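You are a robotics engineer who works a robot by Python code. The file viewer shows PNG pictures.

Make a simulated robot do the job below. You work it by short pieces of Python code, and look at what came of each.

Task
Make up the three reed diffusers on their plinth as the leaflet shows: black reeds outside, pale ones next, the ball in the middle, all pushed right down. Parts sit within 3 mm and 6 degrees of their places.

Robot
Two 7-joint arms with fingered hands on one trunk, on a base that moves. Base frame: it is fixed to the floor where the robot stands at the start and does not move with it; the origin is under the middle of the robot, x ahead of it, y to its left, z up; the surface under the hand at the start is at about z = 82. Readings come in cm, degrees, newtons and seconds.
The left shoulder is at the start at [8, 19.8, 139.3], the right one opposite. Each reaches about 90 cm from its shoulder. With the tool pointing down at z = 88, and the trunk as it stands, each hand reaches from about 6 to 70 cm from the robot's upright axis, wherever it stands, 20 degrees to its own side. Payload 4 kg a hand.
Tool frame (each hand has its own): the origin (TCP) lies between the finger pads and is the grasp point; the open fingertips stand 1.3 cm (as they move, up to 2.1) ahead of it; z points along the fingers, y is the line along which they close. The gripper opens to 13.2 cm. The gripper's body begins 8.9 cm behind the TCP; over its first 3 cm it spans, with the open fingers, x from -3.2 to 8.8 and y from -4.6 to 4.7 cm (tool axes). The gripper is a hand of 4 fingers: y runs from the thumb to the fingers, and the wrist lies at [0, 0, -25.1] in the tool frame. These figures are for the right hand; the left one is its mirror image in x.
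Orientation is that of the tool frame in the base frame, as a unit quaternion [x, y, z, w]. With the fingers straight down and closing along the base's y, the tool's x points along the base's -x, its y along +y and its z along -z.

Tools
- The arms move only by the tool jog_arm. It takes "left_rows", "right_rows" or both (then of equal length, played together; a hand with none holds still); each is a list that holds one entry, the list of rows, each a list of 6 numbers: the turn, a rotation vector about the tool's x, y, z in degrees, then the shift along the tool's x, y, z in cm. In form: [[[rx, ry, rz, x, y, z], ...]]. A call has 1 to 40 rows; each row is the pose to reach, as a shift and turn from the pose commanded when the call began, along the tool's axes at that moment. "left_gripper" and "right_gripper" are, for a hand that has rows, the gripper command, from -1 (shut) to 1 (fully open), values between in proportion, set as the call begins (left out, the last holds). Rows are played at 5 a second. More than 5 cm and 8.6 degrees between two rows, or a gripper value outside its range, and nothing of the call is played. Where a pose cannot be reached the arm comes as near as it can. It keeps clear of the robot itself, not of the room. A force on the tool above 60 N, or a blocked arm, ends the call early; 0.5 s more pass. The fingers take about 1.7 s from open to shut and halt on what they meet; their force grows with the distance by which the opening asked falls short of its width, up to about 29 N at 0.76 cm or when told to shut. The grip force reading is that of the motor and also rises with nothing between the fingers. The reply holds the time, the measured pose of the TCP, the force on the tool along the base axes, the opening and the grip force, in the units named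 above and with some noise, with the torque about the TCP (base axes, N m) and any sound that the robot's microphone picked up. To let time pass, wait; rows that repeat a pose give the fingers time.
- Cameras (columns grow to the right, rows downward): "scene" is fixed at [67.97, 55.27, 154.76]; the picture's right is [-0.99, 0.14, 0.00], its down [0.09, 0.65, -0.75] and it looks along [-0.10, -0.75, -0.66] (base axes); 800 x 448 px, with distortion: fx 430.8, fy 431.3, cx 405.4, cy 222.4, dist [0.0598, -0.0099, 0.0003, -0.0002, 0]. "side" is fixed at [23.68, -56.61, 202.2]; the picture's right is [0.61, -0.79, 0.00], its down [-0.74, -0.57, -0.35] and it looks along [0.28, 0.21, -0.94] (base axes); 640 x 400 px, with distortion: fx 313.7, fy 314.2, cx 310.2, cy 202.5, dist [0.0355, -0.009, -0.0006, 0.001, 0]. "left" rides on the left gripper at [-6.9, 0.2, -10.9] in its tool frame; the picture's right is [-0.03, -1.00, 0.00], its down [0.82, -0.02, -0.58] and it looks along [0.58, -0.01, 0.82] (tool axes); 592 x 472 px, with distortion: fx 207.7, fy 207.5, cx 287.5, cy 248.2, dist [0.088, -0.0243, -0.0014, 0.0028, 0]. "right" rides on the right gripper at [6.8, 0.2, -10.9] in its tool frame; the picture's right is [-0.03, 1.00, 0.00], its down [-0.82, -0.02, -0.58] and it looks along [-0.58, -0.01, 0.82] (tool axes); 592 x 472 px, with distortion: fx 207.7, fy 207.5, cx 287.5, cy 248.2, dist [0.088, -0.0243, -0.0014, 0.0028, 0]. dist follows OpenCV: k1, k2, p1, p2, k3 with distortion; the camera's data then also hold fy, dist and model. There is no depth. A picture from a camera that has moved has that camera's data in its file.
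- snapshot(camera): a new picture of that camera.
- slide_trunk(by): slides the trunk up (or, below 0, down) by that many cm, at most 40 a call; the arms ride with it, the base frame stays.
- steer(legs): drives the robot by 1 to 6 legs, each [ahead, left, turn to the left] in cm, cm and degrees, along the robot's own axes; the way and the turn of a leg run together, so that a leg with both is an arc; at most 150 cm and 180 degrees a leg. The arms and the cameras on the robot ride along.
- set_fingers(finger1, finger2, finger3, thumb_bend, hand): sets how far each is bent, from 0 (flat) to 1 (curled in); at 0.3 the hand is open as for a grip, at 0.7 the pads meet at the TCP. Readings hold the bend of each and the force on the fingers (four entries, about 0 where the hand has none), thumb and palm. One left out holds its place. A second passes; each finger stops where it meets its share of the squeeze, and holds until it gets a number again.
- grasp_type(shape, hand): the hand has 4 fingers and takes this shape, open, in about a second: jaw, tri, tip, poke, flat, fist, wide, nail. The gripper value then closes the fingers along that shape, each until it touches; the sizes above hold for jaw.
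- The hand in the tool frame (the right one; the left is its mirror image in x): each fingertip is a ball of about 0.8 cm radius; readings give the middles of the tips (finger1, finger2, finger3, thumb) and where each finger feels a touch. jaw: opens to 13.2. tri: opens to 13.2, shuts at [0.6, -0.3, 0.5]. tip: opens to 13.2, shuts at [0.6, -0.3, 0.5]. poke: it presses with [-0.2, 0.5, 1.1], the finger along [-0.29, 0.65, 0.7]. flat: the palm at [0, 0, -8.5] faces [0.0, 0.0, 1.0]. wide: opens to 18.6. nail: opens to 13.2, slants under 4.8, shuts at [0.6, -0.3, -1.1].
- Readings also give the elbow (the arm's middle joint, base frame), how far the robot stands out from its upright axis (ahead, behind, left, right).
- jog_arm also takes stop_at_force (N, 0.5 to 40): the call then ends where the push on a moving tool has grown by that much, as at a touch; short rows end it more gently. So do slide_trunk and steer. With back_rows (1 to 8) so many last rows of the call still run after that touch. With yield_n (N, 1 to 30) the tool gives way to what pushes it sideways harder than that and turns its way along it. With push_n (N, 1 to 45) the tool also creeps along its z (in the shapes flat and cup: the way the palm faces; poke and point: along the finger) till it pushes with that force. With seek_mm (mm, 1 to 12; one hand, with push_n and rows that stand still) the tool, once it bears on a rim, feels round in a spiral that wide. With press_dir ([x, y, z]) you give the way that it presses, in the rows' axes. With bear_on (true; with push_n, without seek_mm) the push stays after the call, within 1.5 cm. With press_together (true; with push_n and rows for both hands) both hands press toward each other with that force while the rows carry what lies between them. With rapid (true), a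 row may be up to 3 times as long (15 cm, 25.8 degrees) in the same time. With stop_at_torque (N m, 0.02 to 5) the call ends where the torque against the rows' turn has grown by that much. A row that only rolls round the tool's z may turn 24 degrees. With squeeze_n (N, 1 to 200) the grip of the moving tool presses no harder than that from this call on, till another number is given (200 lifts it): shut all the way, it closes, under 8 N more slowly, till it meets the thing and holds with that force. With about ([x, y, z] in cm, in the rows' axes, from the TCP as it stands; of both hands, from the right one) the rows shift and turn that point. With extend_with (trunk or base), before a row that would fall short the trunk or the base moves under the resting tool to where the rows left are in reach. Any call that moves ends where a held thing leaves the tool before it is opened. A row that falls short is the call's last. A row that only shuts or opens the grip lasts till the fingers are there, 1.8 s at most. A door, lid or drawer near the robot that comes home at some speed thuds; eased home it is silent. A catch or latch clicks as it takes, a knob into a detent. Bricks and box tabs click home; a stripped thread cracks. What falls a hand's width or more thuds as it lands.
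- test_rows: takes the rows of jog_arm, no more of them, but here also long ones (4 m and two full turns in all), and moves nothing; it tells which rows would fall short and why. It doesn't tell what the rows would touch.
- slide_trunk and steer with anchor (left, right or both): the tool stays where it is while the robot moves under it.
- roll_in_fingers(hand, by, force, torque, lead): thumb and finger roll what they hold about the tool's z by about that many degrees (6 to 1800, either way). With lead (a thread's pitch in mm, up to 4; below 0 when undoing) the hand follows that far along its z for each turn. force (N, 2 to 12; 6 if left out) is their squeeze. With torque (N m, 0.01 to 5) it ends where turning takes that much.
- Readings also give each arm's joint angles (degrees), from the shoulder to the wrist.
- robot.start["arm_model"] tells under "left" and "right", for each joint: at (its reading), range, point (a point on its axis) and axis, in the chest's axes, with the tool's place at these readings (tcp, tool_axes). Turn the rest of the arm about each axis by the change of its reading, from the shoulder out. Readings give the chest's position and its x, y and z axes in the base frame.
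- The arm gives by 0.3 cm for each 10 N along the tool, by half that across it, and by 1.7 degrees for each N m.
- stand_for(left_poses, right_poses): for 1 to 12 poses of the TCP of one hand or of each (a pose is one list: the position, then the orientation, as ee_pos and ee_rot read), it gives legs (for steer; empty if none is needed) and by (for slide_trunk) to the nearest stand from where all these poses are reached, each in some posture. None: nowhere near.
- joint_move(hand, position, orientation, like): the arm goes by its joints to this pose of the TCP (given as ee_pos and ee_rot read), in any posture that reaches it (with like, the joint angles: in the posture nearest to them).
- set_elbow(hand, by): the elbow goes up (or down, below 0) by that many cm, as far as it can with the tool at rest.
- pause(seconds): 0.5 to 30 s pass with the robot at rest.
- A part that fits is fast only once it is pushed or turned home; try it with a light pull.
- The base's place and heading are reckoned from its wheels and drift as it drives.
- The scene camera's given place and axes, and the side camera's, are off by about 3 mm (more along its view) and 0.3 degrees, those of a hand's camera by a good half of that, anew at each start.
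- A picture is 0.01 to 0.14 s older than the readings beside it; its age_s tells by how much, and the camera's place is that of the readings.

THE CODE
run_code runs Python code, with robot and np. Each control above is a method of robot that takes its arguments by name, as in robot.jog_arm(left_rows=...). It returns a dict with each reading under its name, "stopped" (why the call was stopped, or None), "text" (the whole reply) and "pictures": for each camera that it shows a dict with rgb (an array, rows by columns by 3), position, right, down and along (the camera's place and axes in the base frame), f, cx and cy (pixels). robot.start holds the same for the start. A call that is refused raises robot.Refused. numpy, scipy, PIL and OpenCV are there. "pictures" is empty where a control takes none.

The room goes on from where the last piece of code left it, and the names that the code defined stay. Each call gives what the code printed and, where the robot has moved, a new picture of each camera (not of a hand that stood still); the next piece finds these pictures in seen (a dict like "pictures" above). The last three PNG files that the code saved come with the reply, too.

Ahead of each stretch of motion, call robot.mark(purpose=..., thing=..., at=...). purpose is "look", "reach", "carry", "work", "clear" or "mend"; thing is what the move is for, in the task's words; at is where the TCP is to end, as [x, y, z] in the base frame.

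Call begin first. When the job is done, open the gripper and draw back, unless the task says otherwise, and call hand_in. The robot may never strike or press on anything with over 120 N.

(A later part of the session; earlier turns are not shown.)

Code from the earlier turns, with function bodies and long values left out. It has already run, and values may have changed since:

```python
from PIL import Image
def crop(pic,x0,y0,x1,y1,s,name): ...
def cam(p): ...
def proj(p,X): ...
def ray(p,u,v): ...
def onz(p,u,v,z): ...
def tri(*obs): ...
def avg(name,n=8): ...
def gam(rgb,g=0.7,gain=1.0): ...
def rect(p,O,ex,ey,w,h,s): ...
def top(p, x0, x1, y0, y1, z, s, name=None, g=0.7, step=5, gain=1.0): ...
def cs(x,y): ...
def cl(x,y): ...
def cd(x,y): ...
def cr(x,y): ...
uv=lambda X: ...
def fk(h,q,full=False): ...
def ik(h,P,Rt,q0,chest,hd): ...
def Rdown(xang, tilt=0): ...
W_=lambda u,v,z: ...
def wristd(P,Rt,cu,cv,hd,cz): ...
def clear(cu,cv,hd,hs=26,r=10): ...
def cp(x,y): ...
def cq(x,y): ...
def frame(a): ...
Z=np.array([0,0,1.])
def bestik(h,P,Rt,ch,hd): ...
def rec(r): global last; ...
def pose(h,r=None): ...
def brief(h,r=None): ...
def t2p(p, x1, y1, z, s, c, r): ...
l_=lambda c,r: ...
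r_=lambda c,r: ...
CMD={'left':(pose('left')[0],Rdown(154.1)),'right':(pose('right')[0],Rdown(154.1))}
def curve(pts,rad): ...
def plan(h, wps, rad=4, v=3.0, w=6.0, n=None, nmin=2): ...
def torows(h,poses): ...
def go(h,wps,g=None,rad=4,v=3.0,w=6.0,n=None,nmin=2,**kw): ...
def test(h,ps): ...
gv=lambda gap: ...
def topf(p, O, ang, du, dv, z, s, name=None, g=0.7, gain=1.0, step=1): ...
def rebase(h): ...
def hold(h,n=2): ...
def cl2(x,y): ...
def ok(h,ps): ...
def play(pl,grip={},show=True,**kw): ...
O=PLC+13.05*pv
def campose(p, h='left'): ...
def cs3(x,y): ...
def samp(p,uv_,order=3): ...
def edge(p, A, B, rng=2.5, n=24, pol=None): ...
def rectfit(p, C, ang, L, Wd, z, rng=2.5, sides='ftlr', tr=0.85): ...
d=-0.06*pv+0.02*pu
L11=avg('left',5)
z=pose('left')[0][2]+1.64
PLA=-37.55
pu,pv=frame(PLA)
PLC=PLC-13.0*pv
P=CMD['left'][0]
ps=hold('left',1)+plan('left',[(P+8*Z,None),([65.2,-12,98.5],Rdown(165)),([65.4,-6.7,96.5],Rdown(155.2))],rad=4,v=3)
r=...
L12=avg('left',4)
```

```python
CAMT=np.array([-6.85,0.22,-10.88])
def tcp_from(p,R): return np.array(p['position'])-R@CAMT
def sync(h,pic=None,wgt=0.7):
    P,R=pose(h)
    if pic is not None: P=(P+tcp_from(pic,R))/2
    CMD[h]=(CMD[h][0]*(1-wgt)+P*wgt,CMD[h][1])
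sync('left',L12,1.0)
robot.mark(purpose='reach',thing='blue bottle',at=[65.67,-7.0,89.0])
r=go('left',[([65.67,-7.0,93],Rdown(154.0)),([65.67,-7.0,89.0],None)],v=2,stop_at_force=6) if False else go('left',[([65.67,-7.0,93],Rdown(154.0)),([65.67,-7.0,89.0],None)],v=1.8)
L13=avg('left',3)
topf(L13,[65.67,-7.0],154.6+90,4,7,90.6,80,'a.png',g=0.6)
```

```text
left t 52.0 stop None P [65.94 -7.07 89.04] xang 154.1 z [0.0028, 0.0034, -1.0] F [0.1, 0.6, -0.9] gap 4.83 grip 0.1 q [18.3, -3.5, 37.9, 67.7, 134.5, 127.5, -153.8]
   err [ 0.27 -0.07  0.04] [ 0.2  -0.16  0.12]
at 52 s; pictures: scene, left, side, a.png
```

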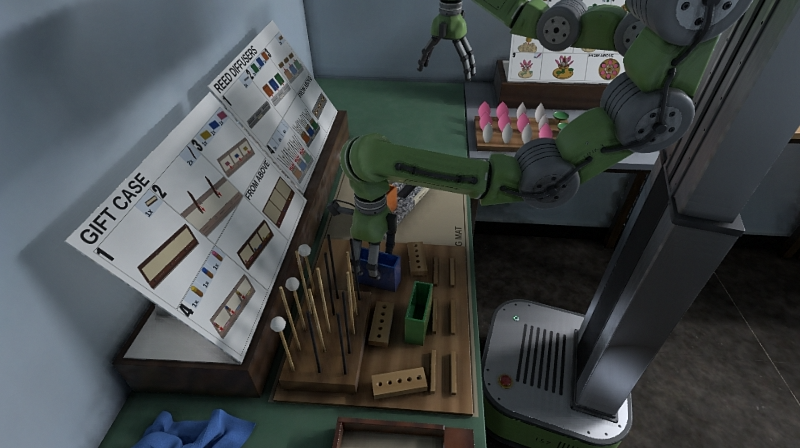

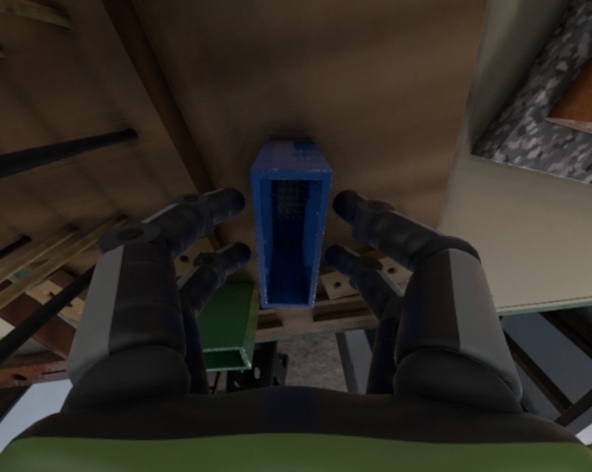

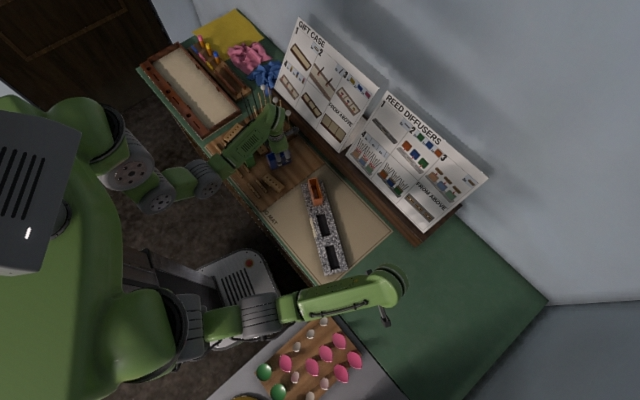

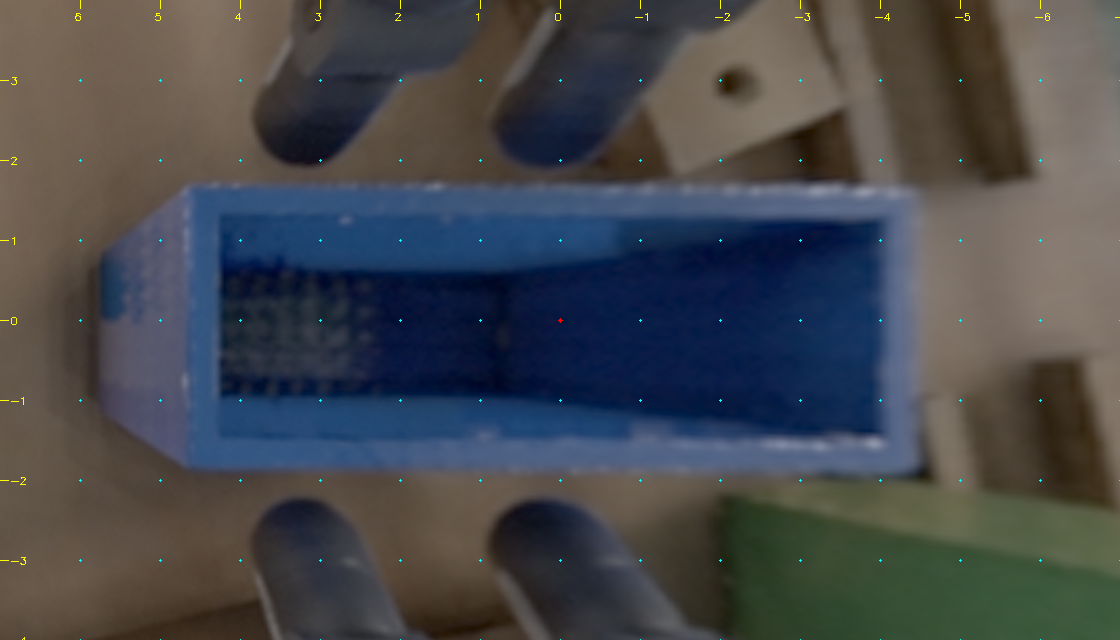

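```python
r=play({'left':hold('left',1)},{'left':-1},squeeze_n=16)
L14=avg('left',3);sync('left',L14,0.7)
tgt=PLC.copy()
robot.mark(purpose='carry',thing='blue bottle',at=[float(tgt[0]),float(tgt[1]),88.9])
P=CMD['left'][0]
ps=plan('left',[(P+[0,-0.3,9.3],None),([58,-24,98.6],Rdown(205)),(tgt+97.5*Z,Rdown(PLA-90-0.8)),(tgt+90.8*Z,None)],rad=3.5,v=2.6)
if ok('left',ps): r=play({'left':ps})
L15=avg('left',6)
def bview(p,O,dz=1.6,name='a.png'):
    z=p['position'][2]-10.88+dz
    a=topf(p,O+4.5*pv,PLA,3,2,84.2,130,g=0.6,step=0.5)
    b=topf(p,O,PLA,3,5.5,z,90,g=0.6,step=0.5)
    im=np.zeros((780,520+990,3),np.uint8);im[:a.shape[0],:520]=a;im[:b.shape[0],520:520+b.shape[1]]=b
    Image.fromarray(im).save(name)
    c=p['position']-O;print('camera u,v,z',c@pu,c@pv,c[2],'rim z',z)
bview(L15,PLC)
topf(L15,PLC,PLA,6,21,84.2,34,'b.png')
```

```text
left t 53.5 stop None P [65.9  -7.06 89.  ] xang 154.1 z [0.0024, 0.0015, -1.0] F [-0.4, -1.2, -0.9] gap 2.99 grip 15.5 q [18.4, -3.6, 37.9, 67.8, 134.6, 127.4, -153.8]
   err [ 0.23 -0.06  0.  ] [ 0.09 -0.14  0.12]
    ['left_mean force: [-0.06, -0.22, 0.16]', 'left_touch: [[-1.9, 1.94, 0.52], [1.87, 1.88, 0.47], [1.9, -1.7, 0.47], [-1.78, -1.67, 0.5]]']
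left t 59.0 stop None P [ 54.88 -38.27  90.66] xang -128.4 z [-0.0027, 0.0009, -1.0] F [-0.2, 0.9, -2.3] gap 2.99 grip 15.6 q [-23.9, 22.6, 5.0, 77.8, 130.9, 133.3, -37.8]
   err [-0.18 -0.09 -0.14] [ 0.05  0.15 -0.06]
    ['left_touch: [[-1.9, 1.93, 0.51], [1.83, 1.86, 0.51], [1.89, -1.81, 0.53], [-1.9, -1.69, 0.54]]']
camera u,v,z -0.11117968071353335 6.850943881237641 101.61 rim z 92.33
at 59 s; pictures: scene, left, side, a.png, b.png
```

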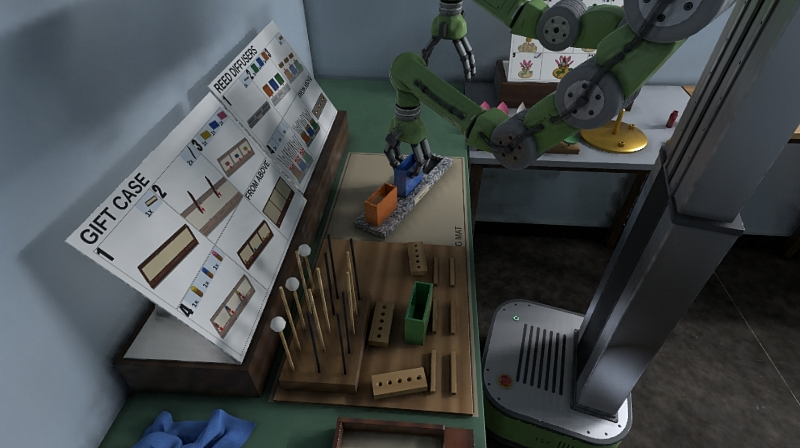

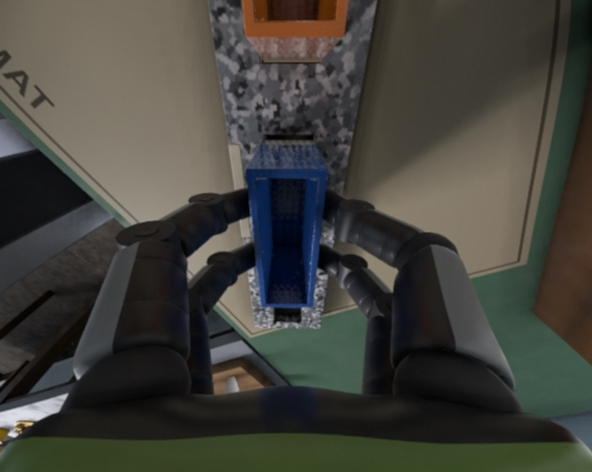

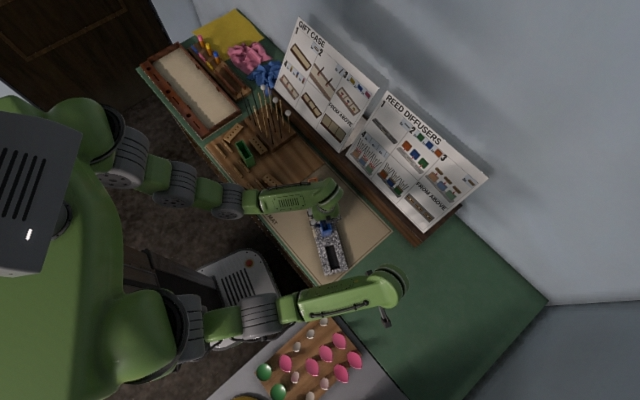

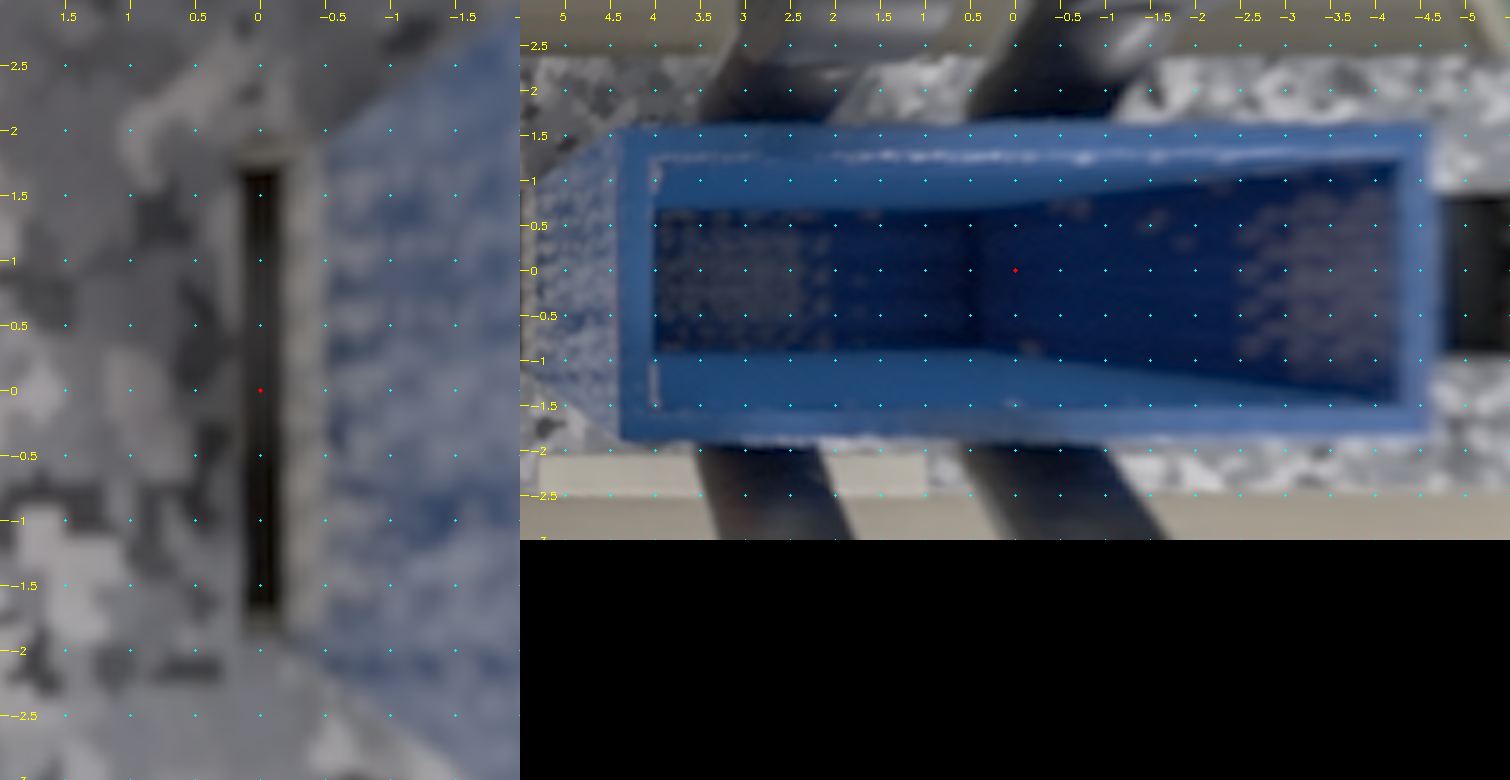

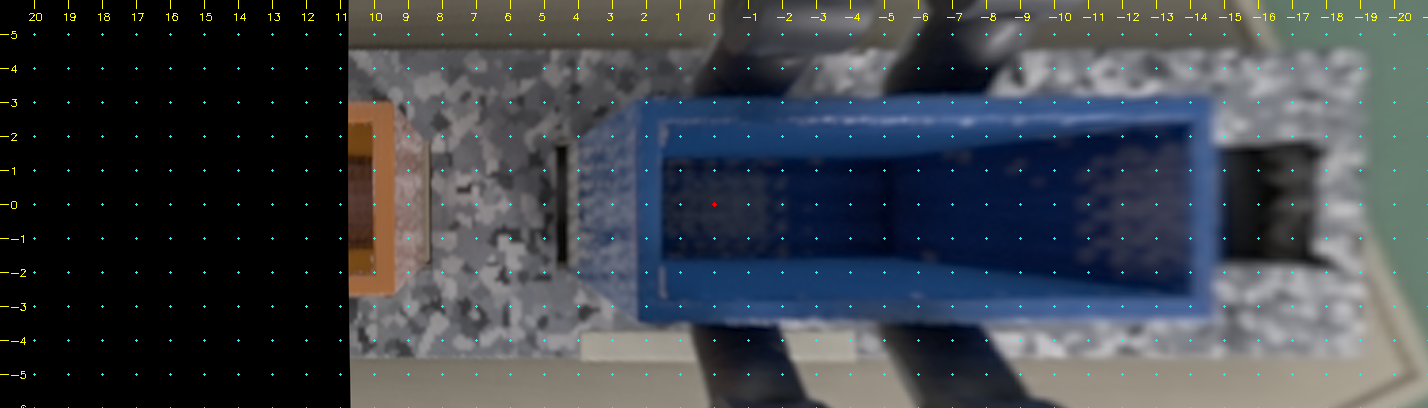

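```python
P,R=CMD['left'];d=0.12*pu+0.10*pv
r=go('left',[(P+d-0.45*Z,Rdown(PLA-90-1.05))],v=0.4)
L16=avg('left',6);bview(L16,PLC)
```

```text
left t 59.7 stop None P [ 55.31 -38.1   90.28] xang -128.4 z [-0.0027, 0.0009, -1.0] F [0.0, 0.4, -1.7] gap 2.99 grip 15.8 q [-23.6, 22.9, 4.5, 77.3, 131.7, 132.2, -37.3]
   err [ 0.09  0.07 -0.07] [0.05 0.15 0.19]
    ['left_touch: [[-1.93, 1.92, 0.49], [1.77, 1.8, 0.5], [1.84, -1.76, 0.44], [-1.88, -1.65, 0.57]]']
camera u,v,z -0.03308447600176697 7.01188218929706 101.09000000000002 rim z 91.81000000000002
at 60 s; pictures: scene, left, side, a.png
```

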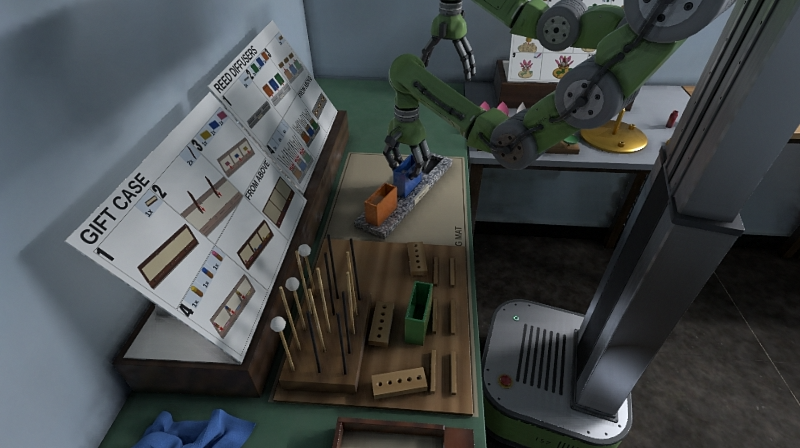

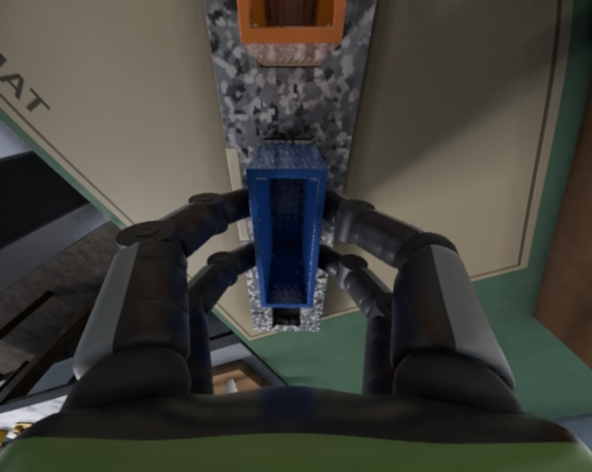

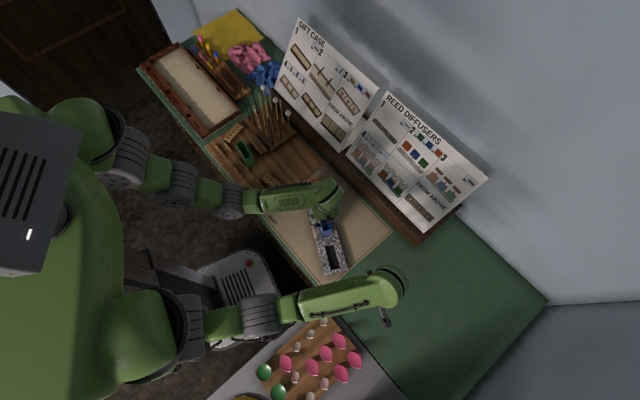

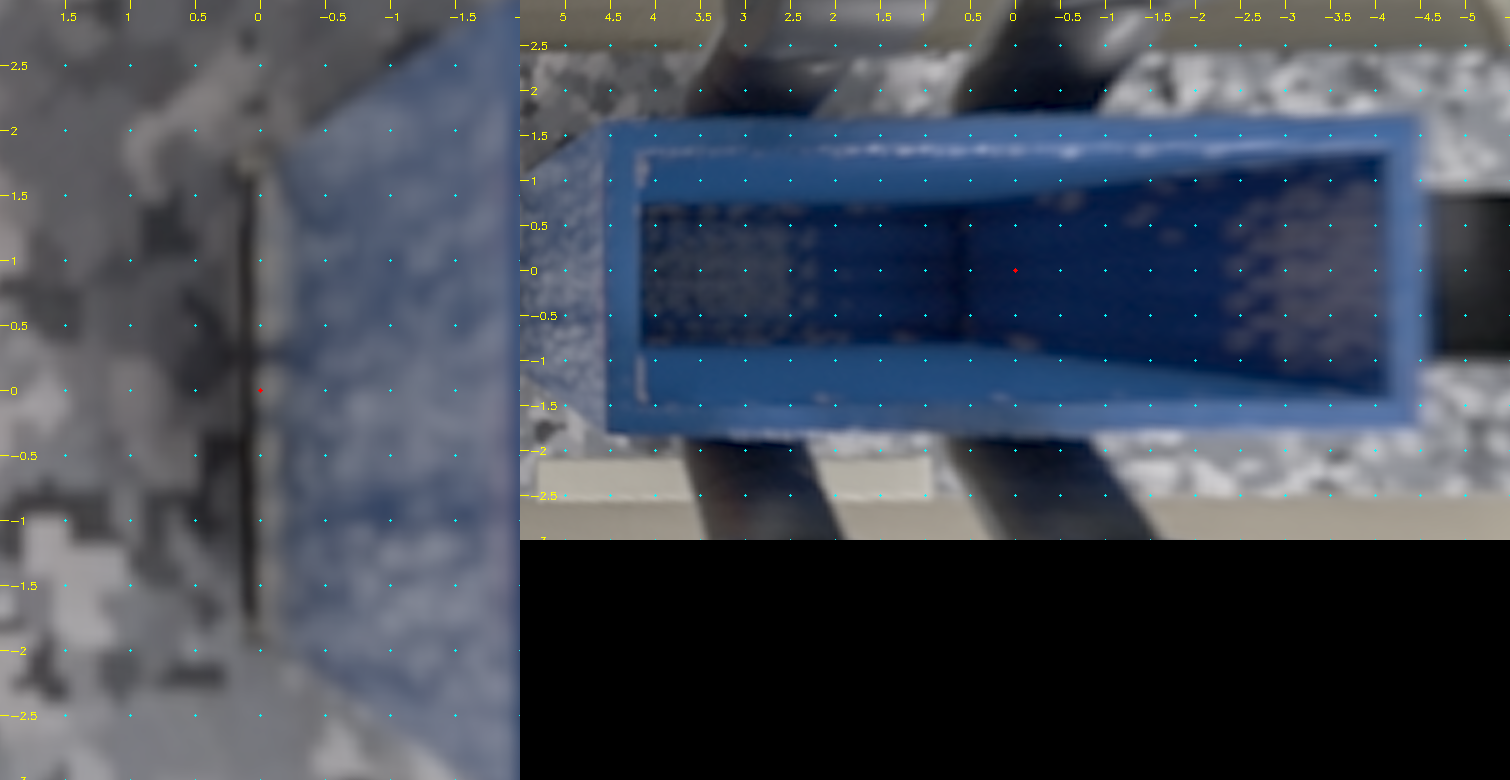

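```python
P,R=CMD['left']
r=go('left',[(P-1.8*Z,None)],v=0.4,stop_at_force=7)
if pose('left')[0][2]<89.2:
    robot.mark(purpose='work',thing='blue bottle',at=[float(P[0]),float(P[1]),88.9])
    r=play({'left':hold('left',4)},push_n=12)
print(r['left_ft_torque'])
```

```text
left t 61.0 stop stopped in row 4 (left hand): the force on the tool changed by as much as was asked; the commanded pose now lies on the row's line, as far along as the tool got P [ 55.24 -38.28  90.01] xang -128.5 z [-0.0063, -0.0053, -1.0] F [0.2, 1.4, 1.0] gap 3.03 grip 15.5 q [-23.4, 23.0, 4.2, 76.9, 132.8, 131.1, -36.8]
   err [ 0.02 -0.11  1.46] [-0.3   0.36  0.14]
    ['left_touch: [[-1.89, 1.97, 0.48], [1.85, 1.74, 0.5], [1.96, -1.72, 0.53], [-1.87, -1.65, 0.48]]', "stopped in row 4 (left hand): the force on the tool changed by as much as was asked; the commanded pose now lies on the row's line, as far along as the tool got"]
[-0.04, 0.05, -0.03]
at 61 s; pictures: scene, side
```

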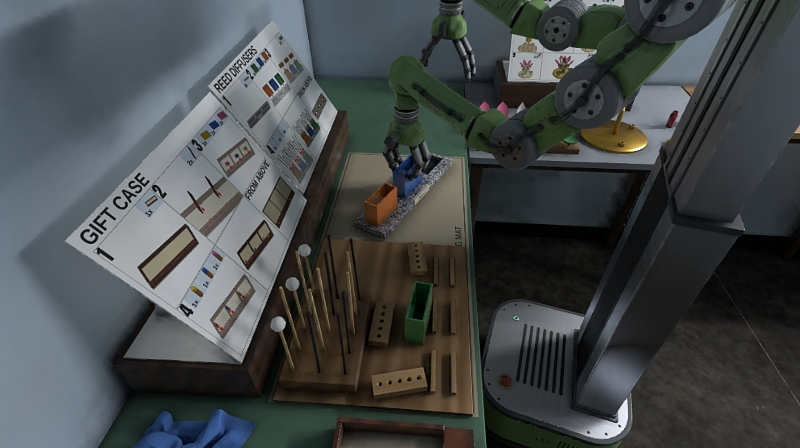

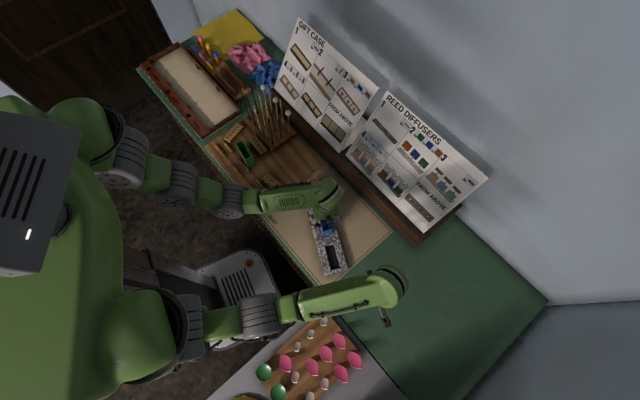

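```python
L17=avg('left',6);bview(L17,PLC)
crop(gam(L11['rgb'],0.6),230,100,350,160,10,'b.png')
crop(gam(L16['rgb'],0.6),230,20,350,180,8,'c.png')
```

```text
camera u,v,z 0.10595608156176362 7.093538317985747 100.96 rim z 91.67999999999999
at 61 s; pictures: a.png, b.png, c.png
```

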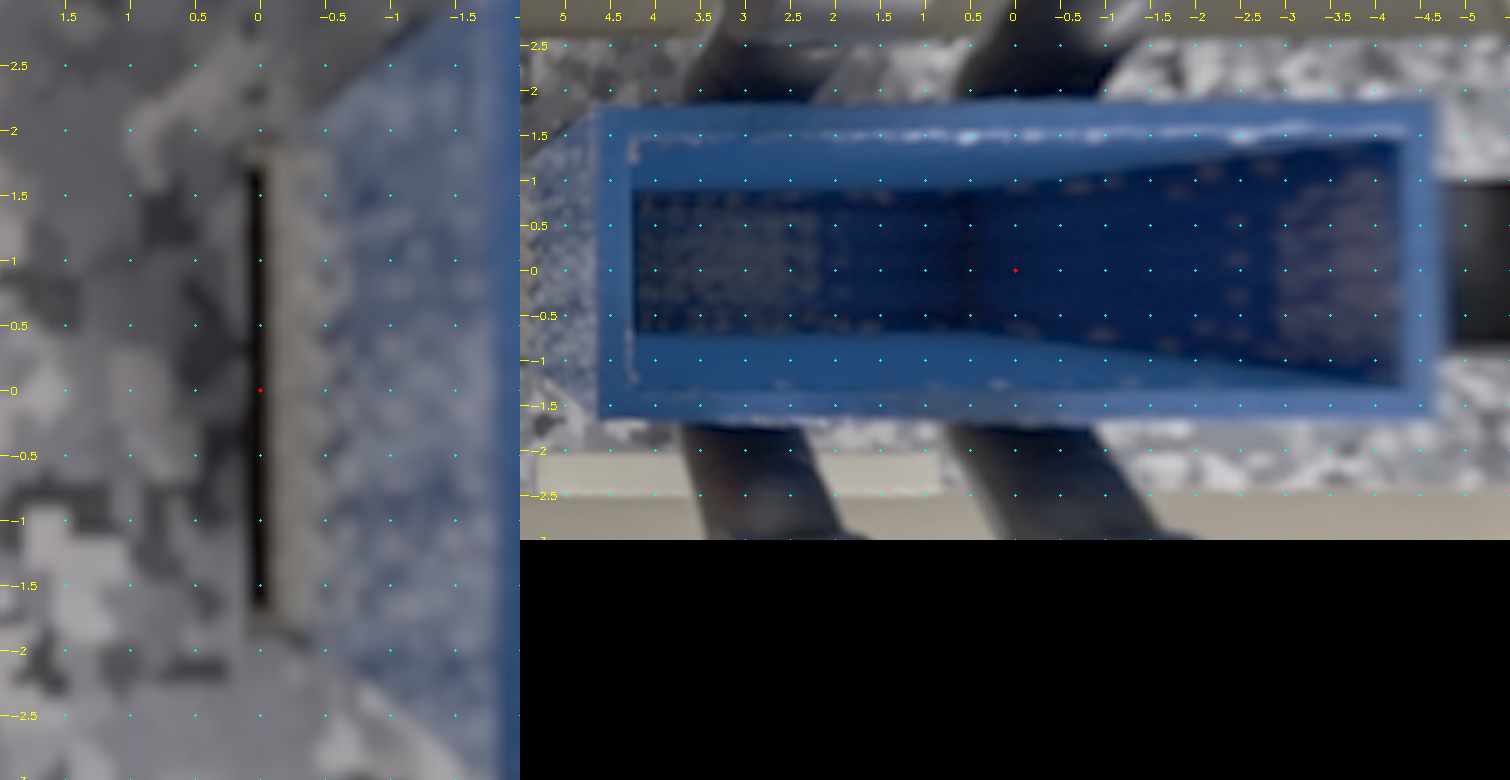

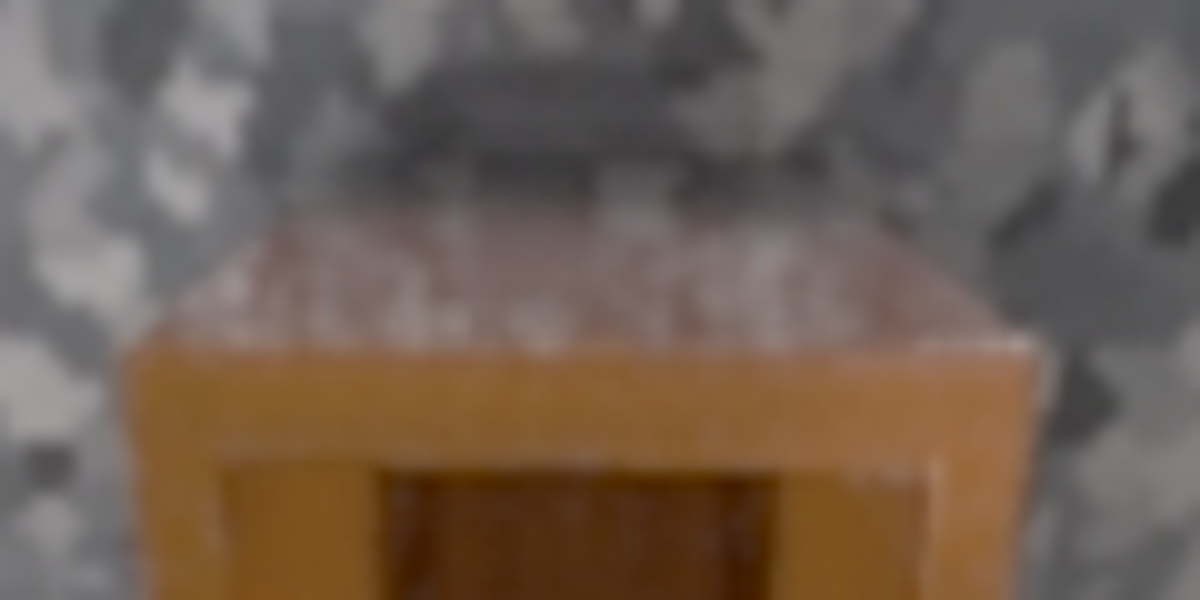

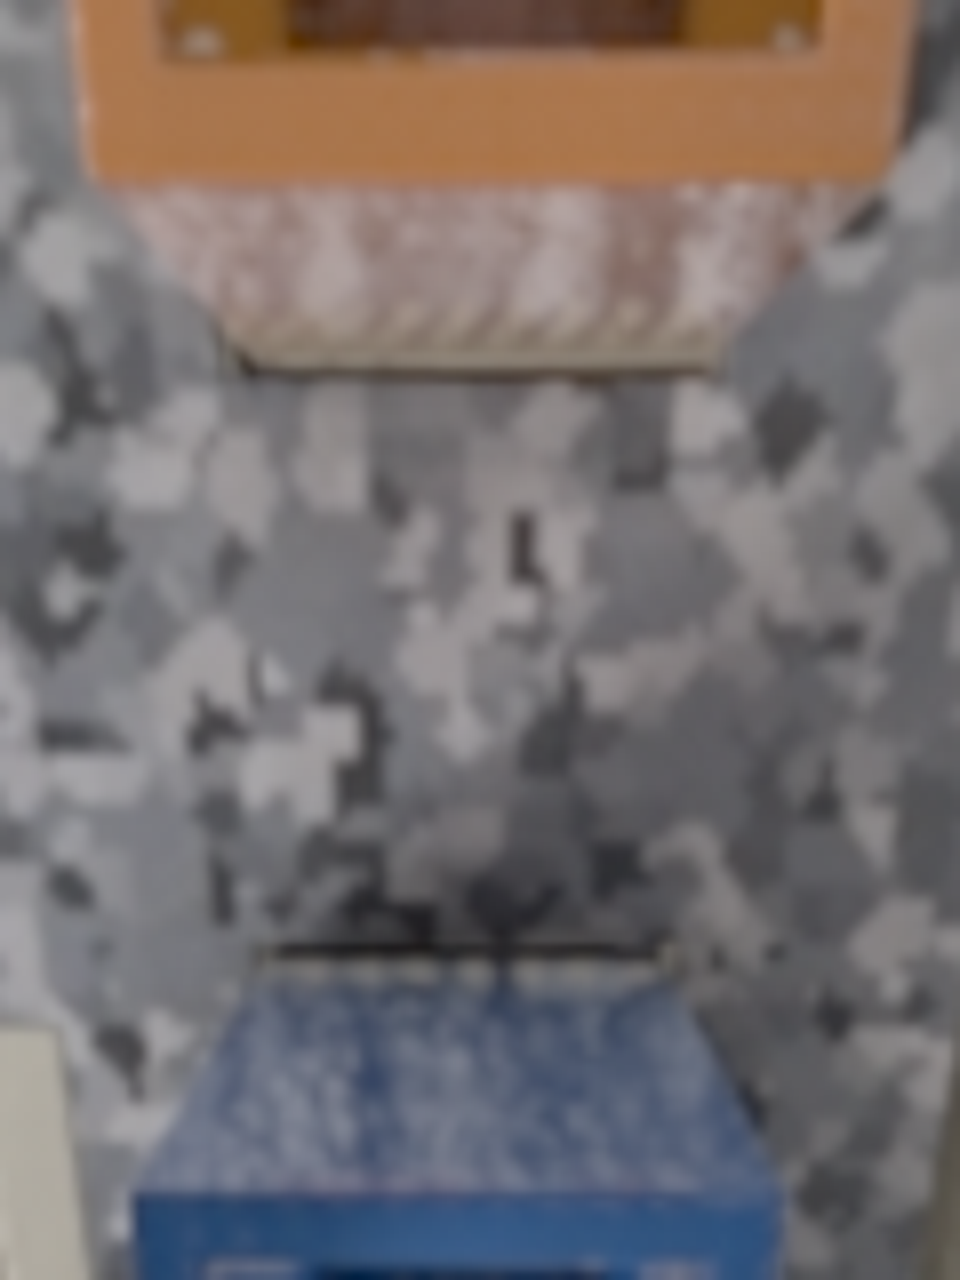

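```python
robot.mark(purpose='mend',thing='blue bottle',at=[55.3,-38.1,88.9])
P,R=CMD['left']
r=go('left',[(P+0.25*Z+0.05*pv,None),(P+0.25*Z+0.22*pv-0.04*pu,None)],v=0.25,rad=0.1)
P,R=CMD['left']
r=go('left',[(P-0.4*Z,None),(P-1.9*Z-0.12*pv,None)],v=0.35,rad=0.1,stop_at_force=7)
if pose('left')[0][2]<89.2:
    robot.mark(purpose='work',thing='blue bottle',at=[float(P[0]),float(P[1]),88.9])
    r=play({'left':hold('left',4)},push_n=12)
print(r['left_ft_torque'])
L18=avg('left',4);bview(L18,PLC)
```

```text
left t 61.7 stop None P [ 55.4  -38.03  90.18] xang -128.5 z [0.0009, 0.0027, -1.0] F [-0.7, -0.6, -1.3] gap 3.03 grip 15.4 q [-23.6, 22.9, 4.5, 77.0, 131.7, 131.6, -37.1]
   err [ 0.06  0.05 -0.08] [ 0.15 -0.05  0.14]
    ['left_touch: [[-1.86, 1.91, 0.49], [1.8, 1.85, 0.45], [1.89, -1.81, 0.4], [-1.91, -1.65, 0.49]]']
left t 63.6 stop stopped in row 7 (left hand): the force on the tool changed by as much as was asked; the commanded pose now lies on the row's line, as far along as the tool got P [ 55.34 -38.19  88.89] xang -128.4 z [0.0045, 0.0044, -1.0] F [0.2, -1.2, -0.8] gap 3.06 grip 15.9 q [-23.8, 23.0, 3.5, 76.2, 133.5, 128.4, -34.9]
   err [ 0.07 -0.01  0.53] [ 0.25 -0.26  0.19]
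    ['left_touch: [[-1.8, 1.91, 0.52], [1.8, 1.8, 0.45], [1.95, -1.83, 0.52], [-1.91, -1.69, 0.56]]', "stopped in row 7 (left hand): the force on the tool changed by as much as was asked; the commanded pose now lies on the row's line, as far along as the tool got"]
left t 64.7 stop None P [ 55.17 -38.07  89.03] xang -128.6 z [0.0027, 0.0035, -1.0] F [-1.3, 1.4, 9.1] gap 3.05 grip 15.9 q [-23.7, 23.5, 3.2, 75.4, 134.2, 127.8, -34.7]
   err [-0.17  0.12  0.14] [ 0.2  -0.16  0.04]
    ['left_mean force: [-0.8, 2.58, 8.01]', 'left_touch: [[-1.9, 1.84, 0.53], [1.84, 1.86, 0.47], [1.86, -1.77, 0.54], [-1.95, -1.58, 0.51]]']
[0.05, -0.03, -0.01]
camera u,v,z 0.04555099537604327 6.958811833718932 99.92 rim z 90.64
at 65 s; pictures: scene, left, side, a.png
```

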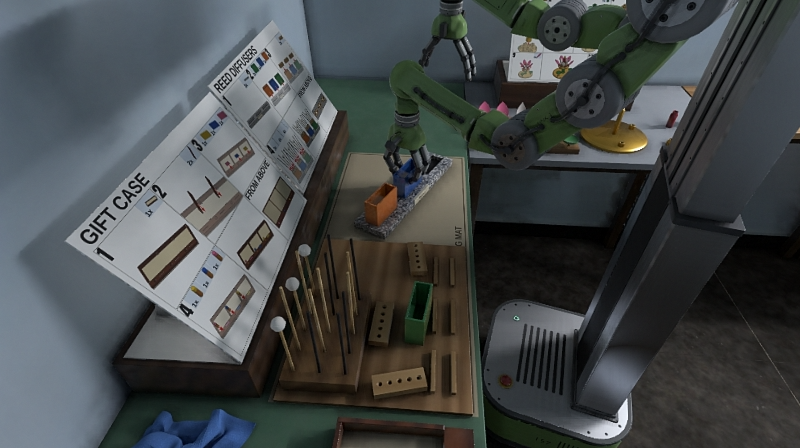

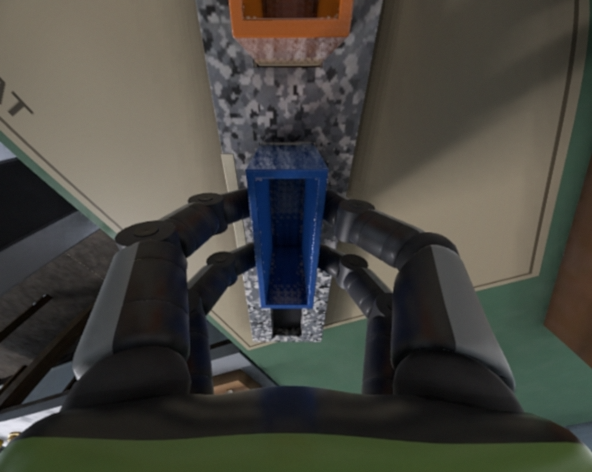

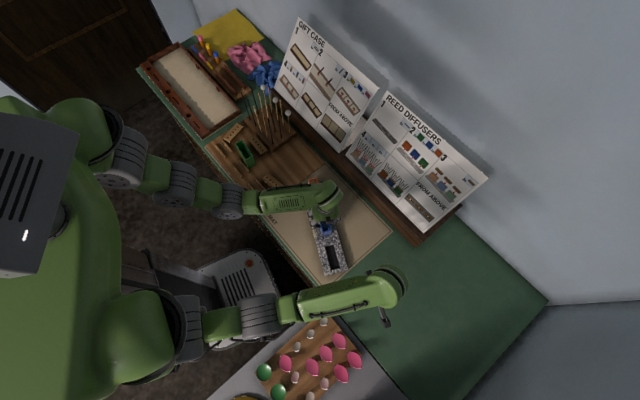

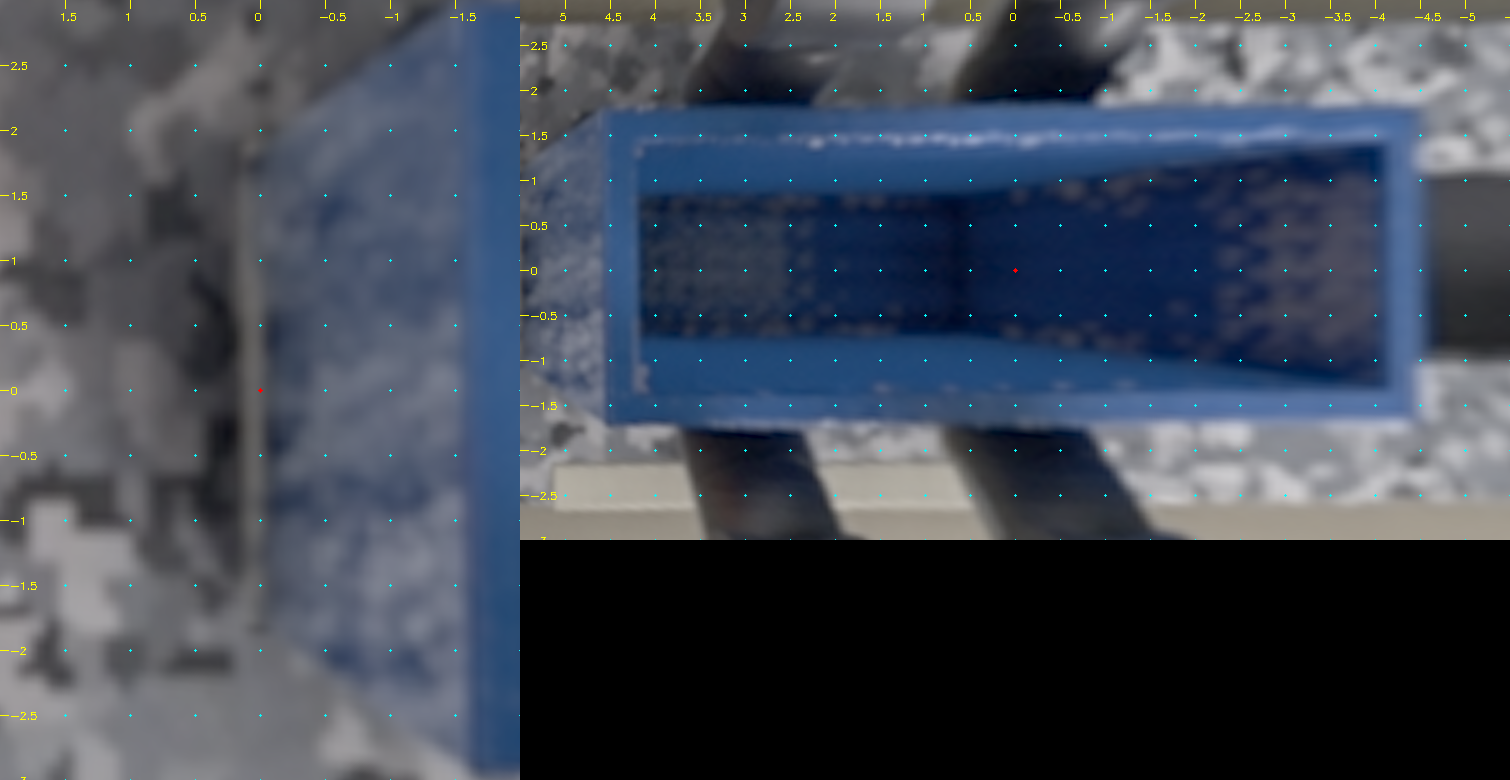

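```python
robot.mark(purpose='reach',thing='green bottle',at=[58.7,5.3,96.0])
P=CMD['left'][0]-0.3*Z;CMD['left']=(P,CMD['left'][1])
ps=hold('left',1)+plan('left',[(P+8*Z,None),([60,-15,98],Rdown(-119)),([58.7,5.3,96.0],Rdown(-110))],rad=5,v=3.2)
if ok('left',ps): r=play({'left':ps},{'left':gv(4.9)})
L19=avg('left',4)
print('outer',rectfit(L19,[58.7,5.3],-19.4,9.0,3.55,90.6,rng=5))
topf(L19,[58.7,5.3],-19.4,11,11,90.6,45,'a.png',g=0.6)
```

```text
left t 71.6 stop None P [58.75  5.45 95.48] xang -110.0 z [-0.0033, -0.0023, -1.0] F [-0.3, -0.3, 0.3] gap 4.96 grip 0.0 q [37.4, -15.7, 43.1, 88.5, 112.5, 156.7, -99.1]
   err [ 0.05  0.15 -0.52] [-0.13  0.19  0.05]
outer (array([58.57,  5.68, 90.6 ]), np.float64(-18.83), np.float64(8.266), np.float64(3.496))
at 72 s; pictures: scene, left, side, a.png
```

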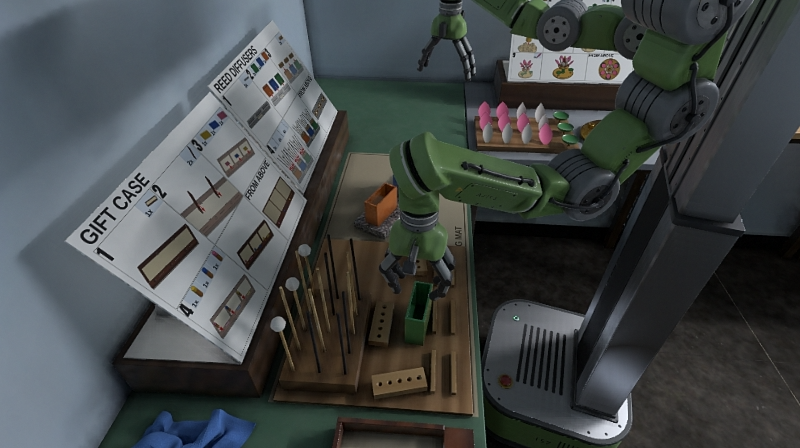

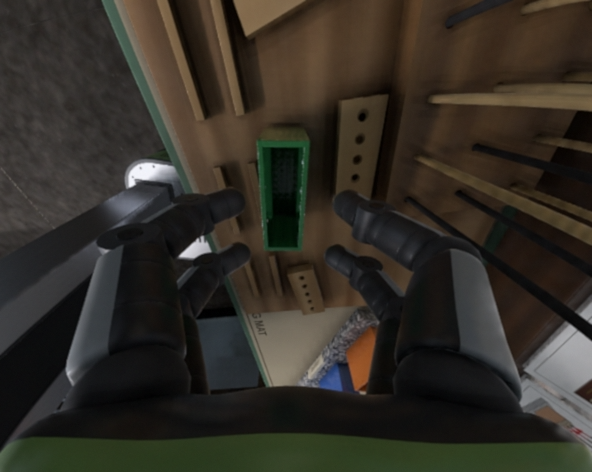

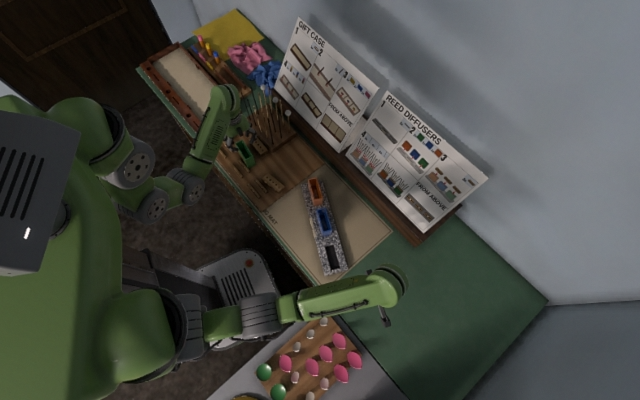

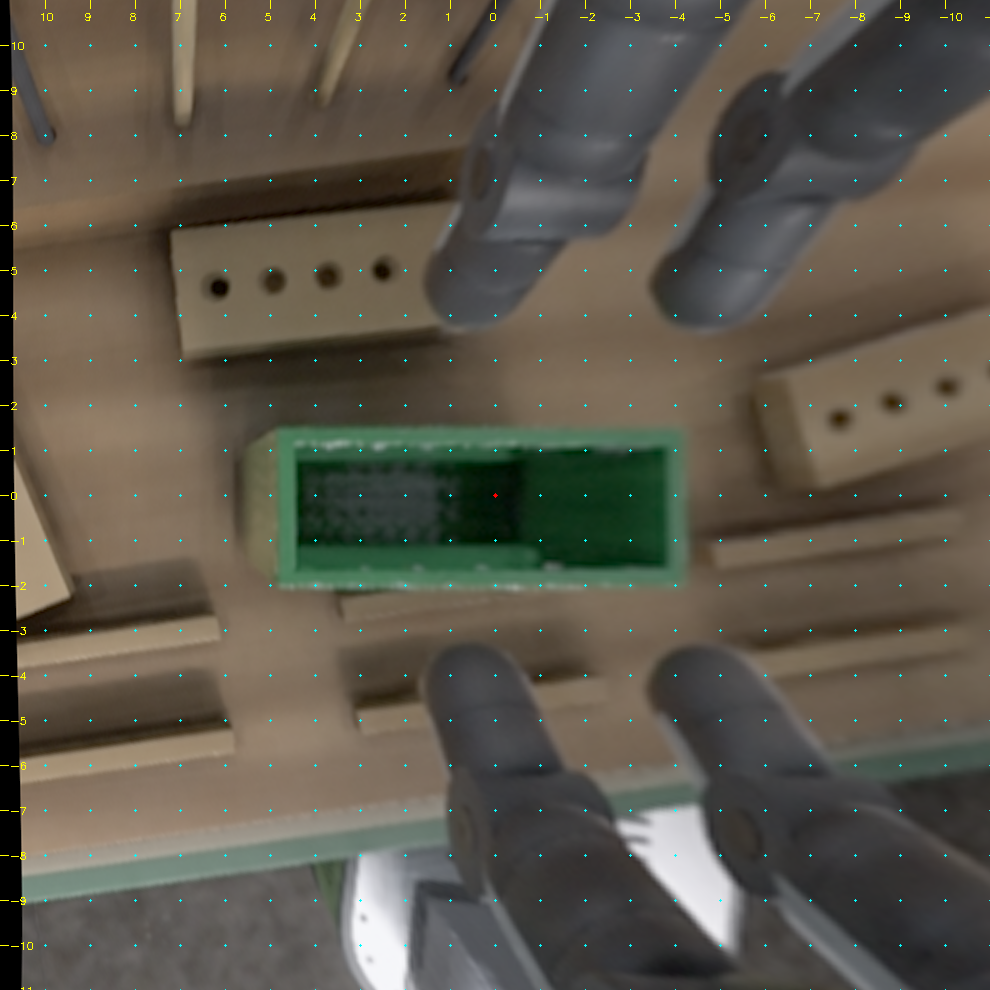

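```python
sync('left',L19,1.0)
robot.mark(purpose='reach',thing='green bottle',at=[58.54,5.65,89.0])
r=go('left',[([58.54,5.65,93],Rdown(-110.1)),([58.54,5.65,89.0],None)],v=1.8)
L20=avg('left',3)
print('outer',rectfit(L20,[58.54,5.65],-19.3,9.0,3.55,90.6,rng=3))
topf(L20,[58.54,5.65],-19.3,4,7,90.6,80,'a.png',g=0.6)
```

```text
left t 73.0 stop None P [58.51  5.53 89.2 ] xang -110.0 z [-0.0033, -0.0023, -1.0] F [-0.4, 0.1, -0.1] gap 4.96 grip 0.1 q [37.7, -11.9, 28.9, 90.4, 128.2, 137.2, -83.6]
   err [-0.03 -0.12  0.2 ] [-0.13  0.19  0.15]
outer (array([58.47,  5.75, 90.6 ]), np.float64(-18.16), np.float64(8.703), np.float64(3.401))
at 73 s; pictures: scene, left, side, a.png
```

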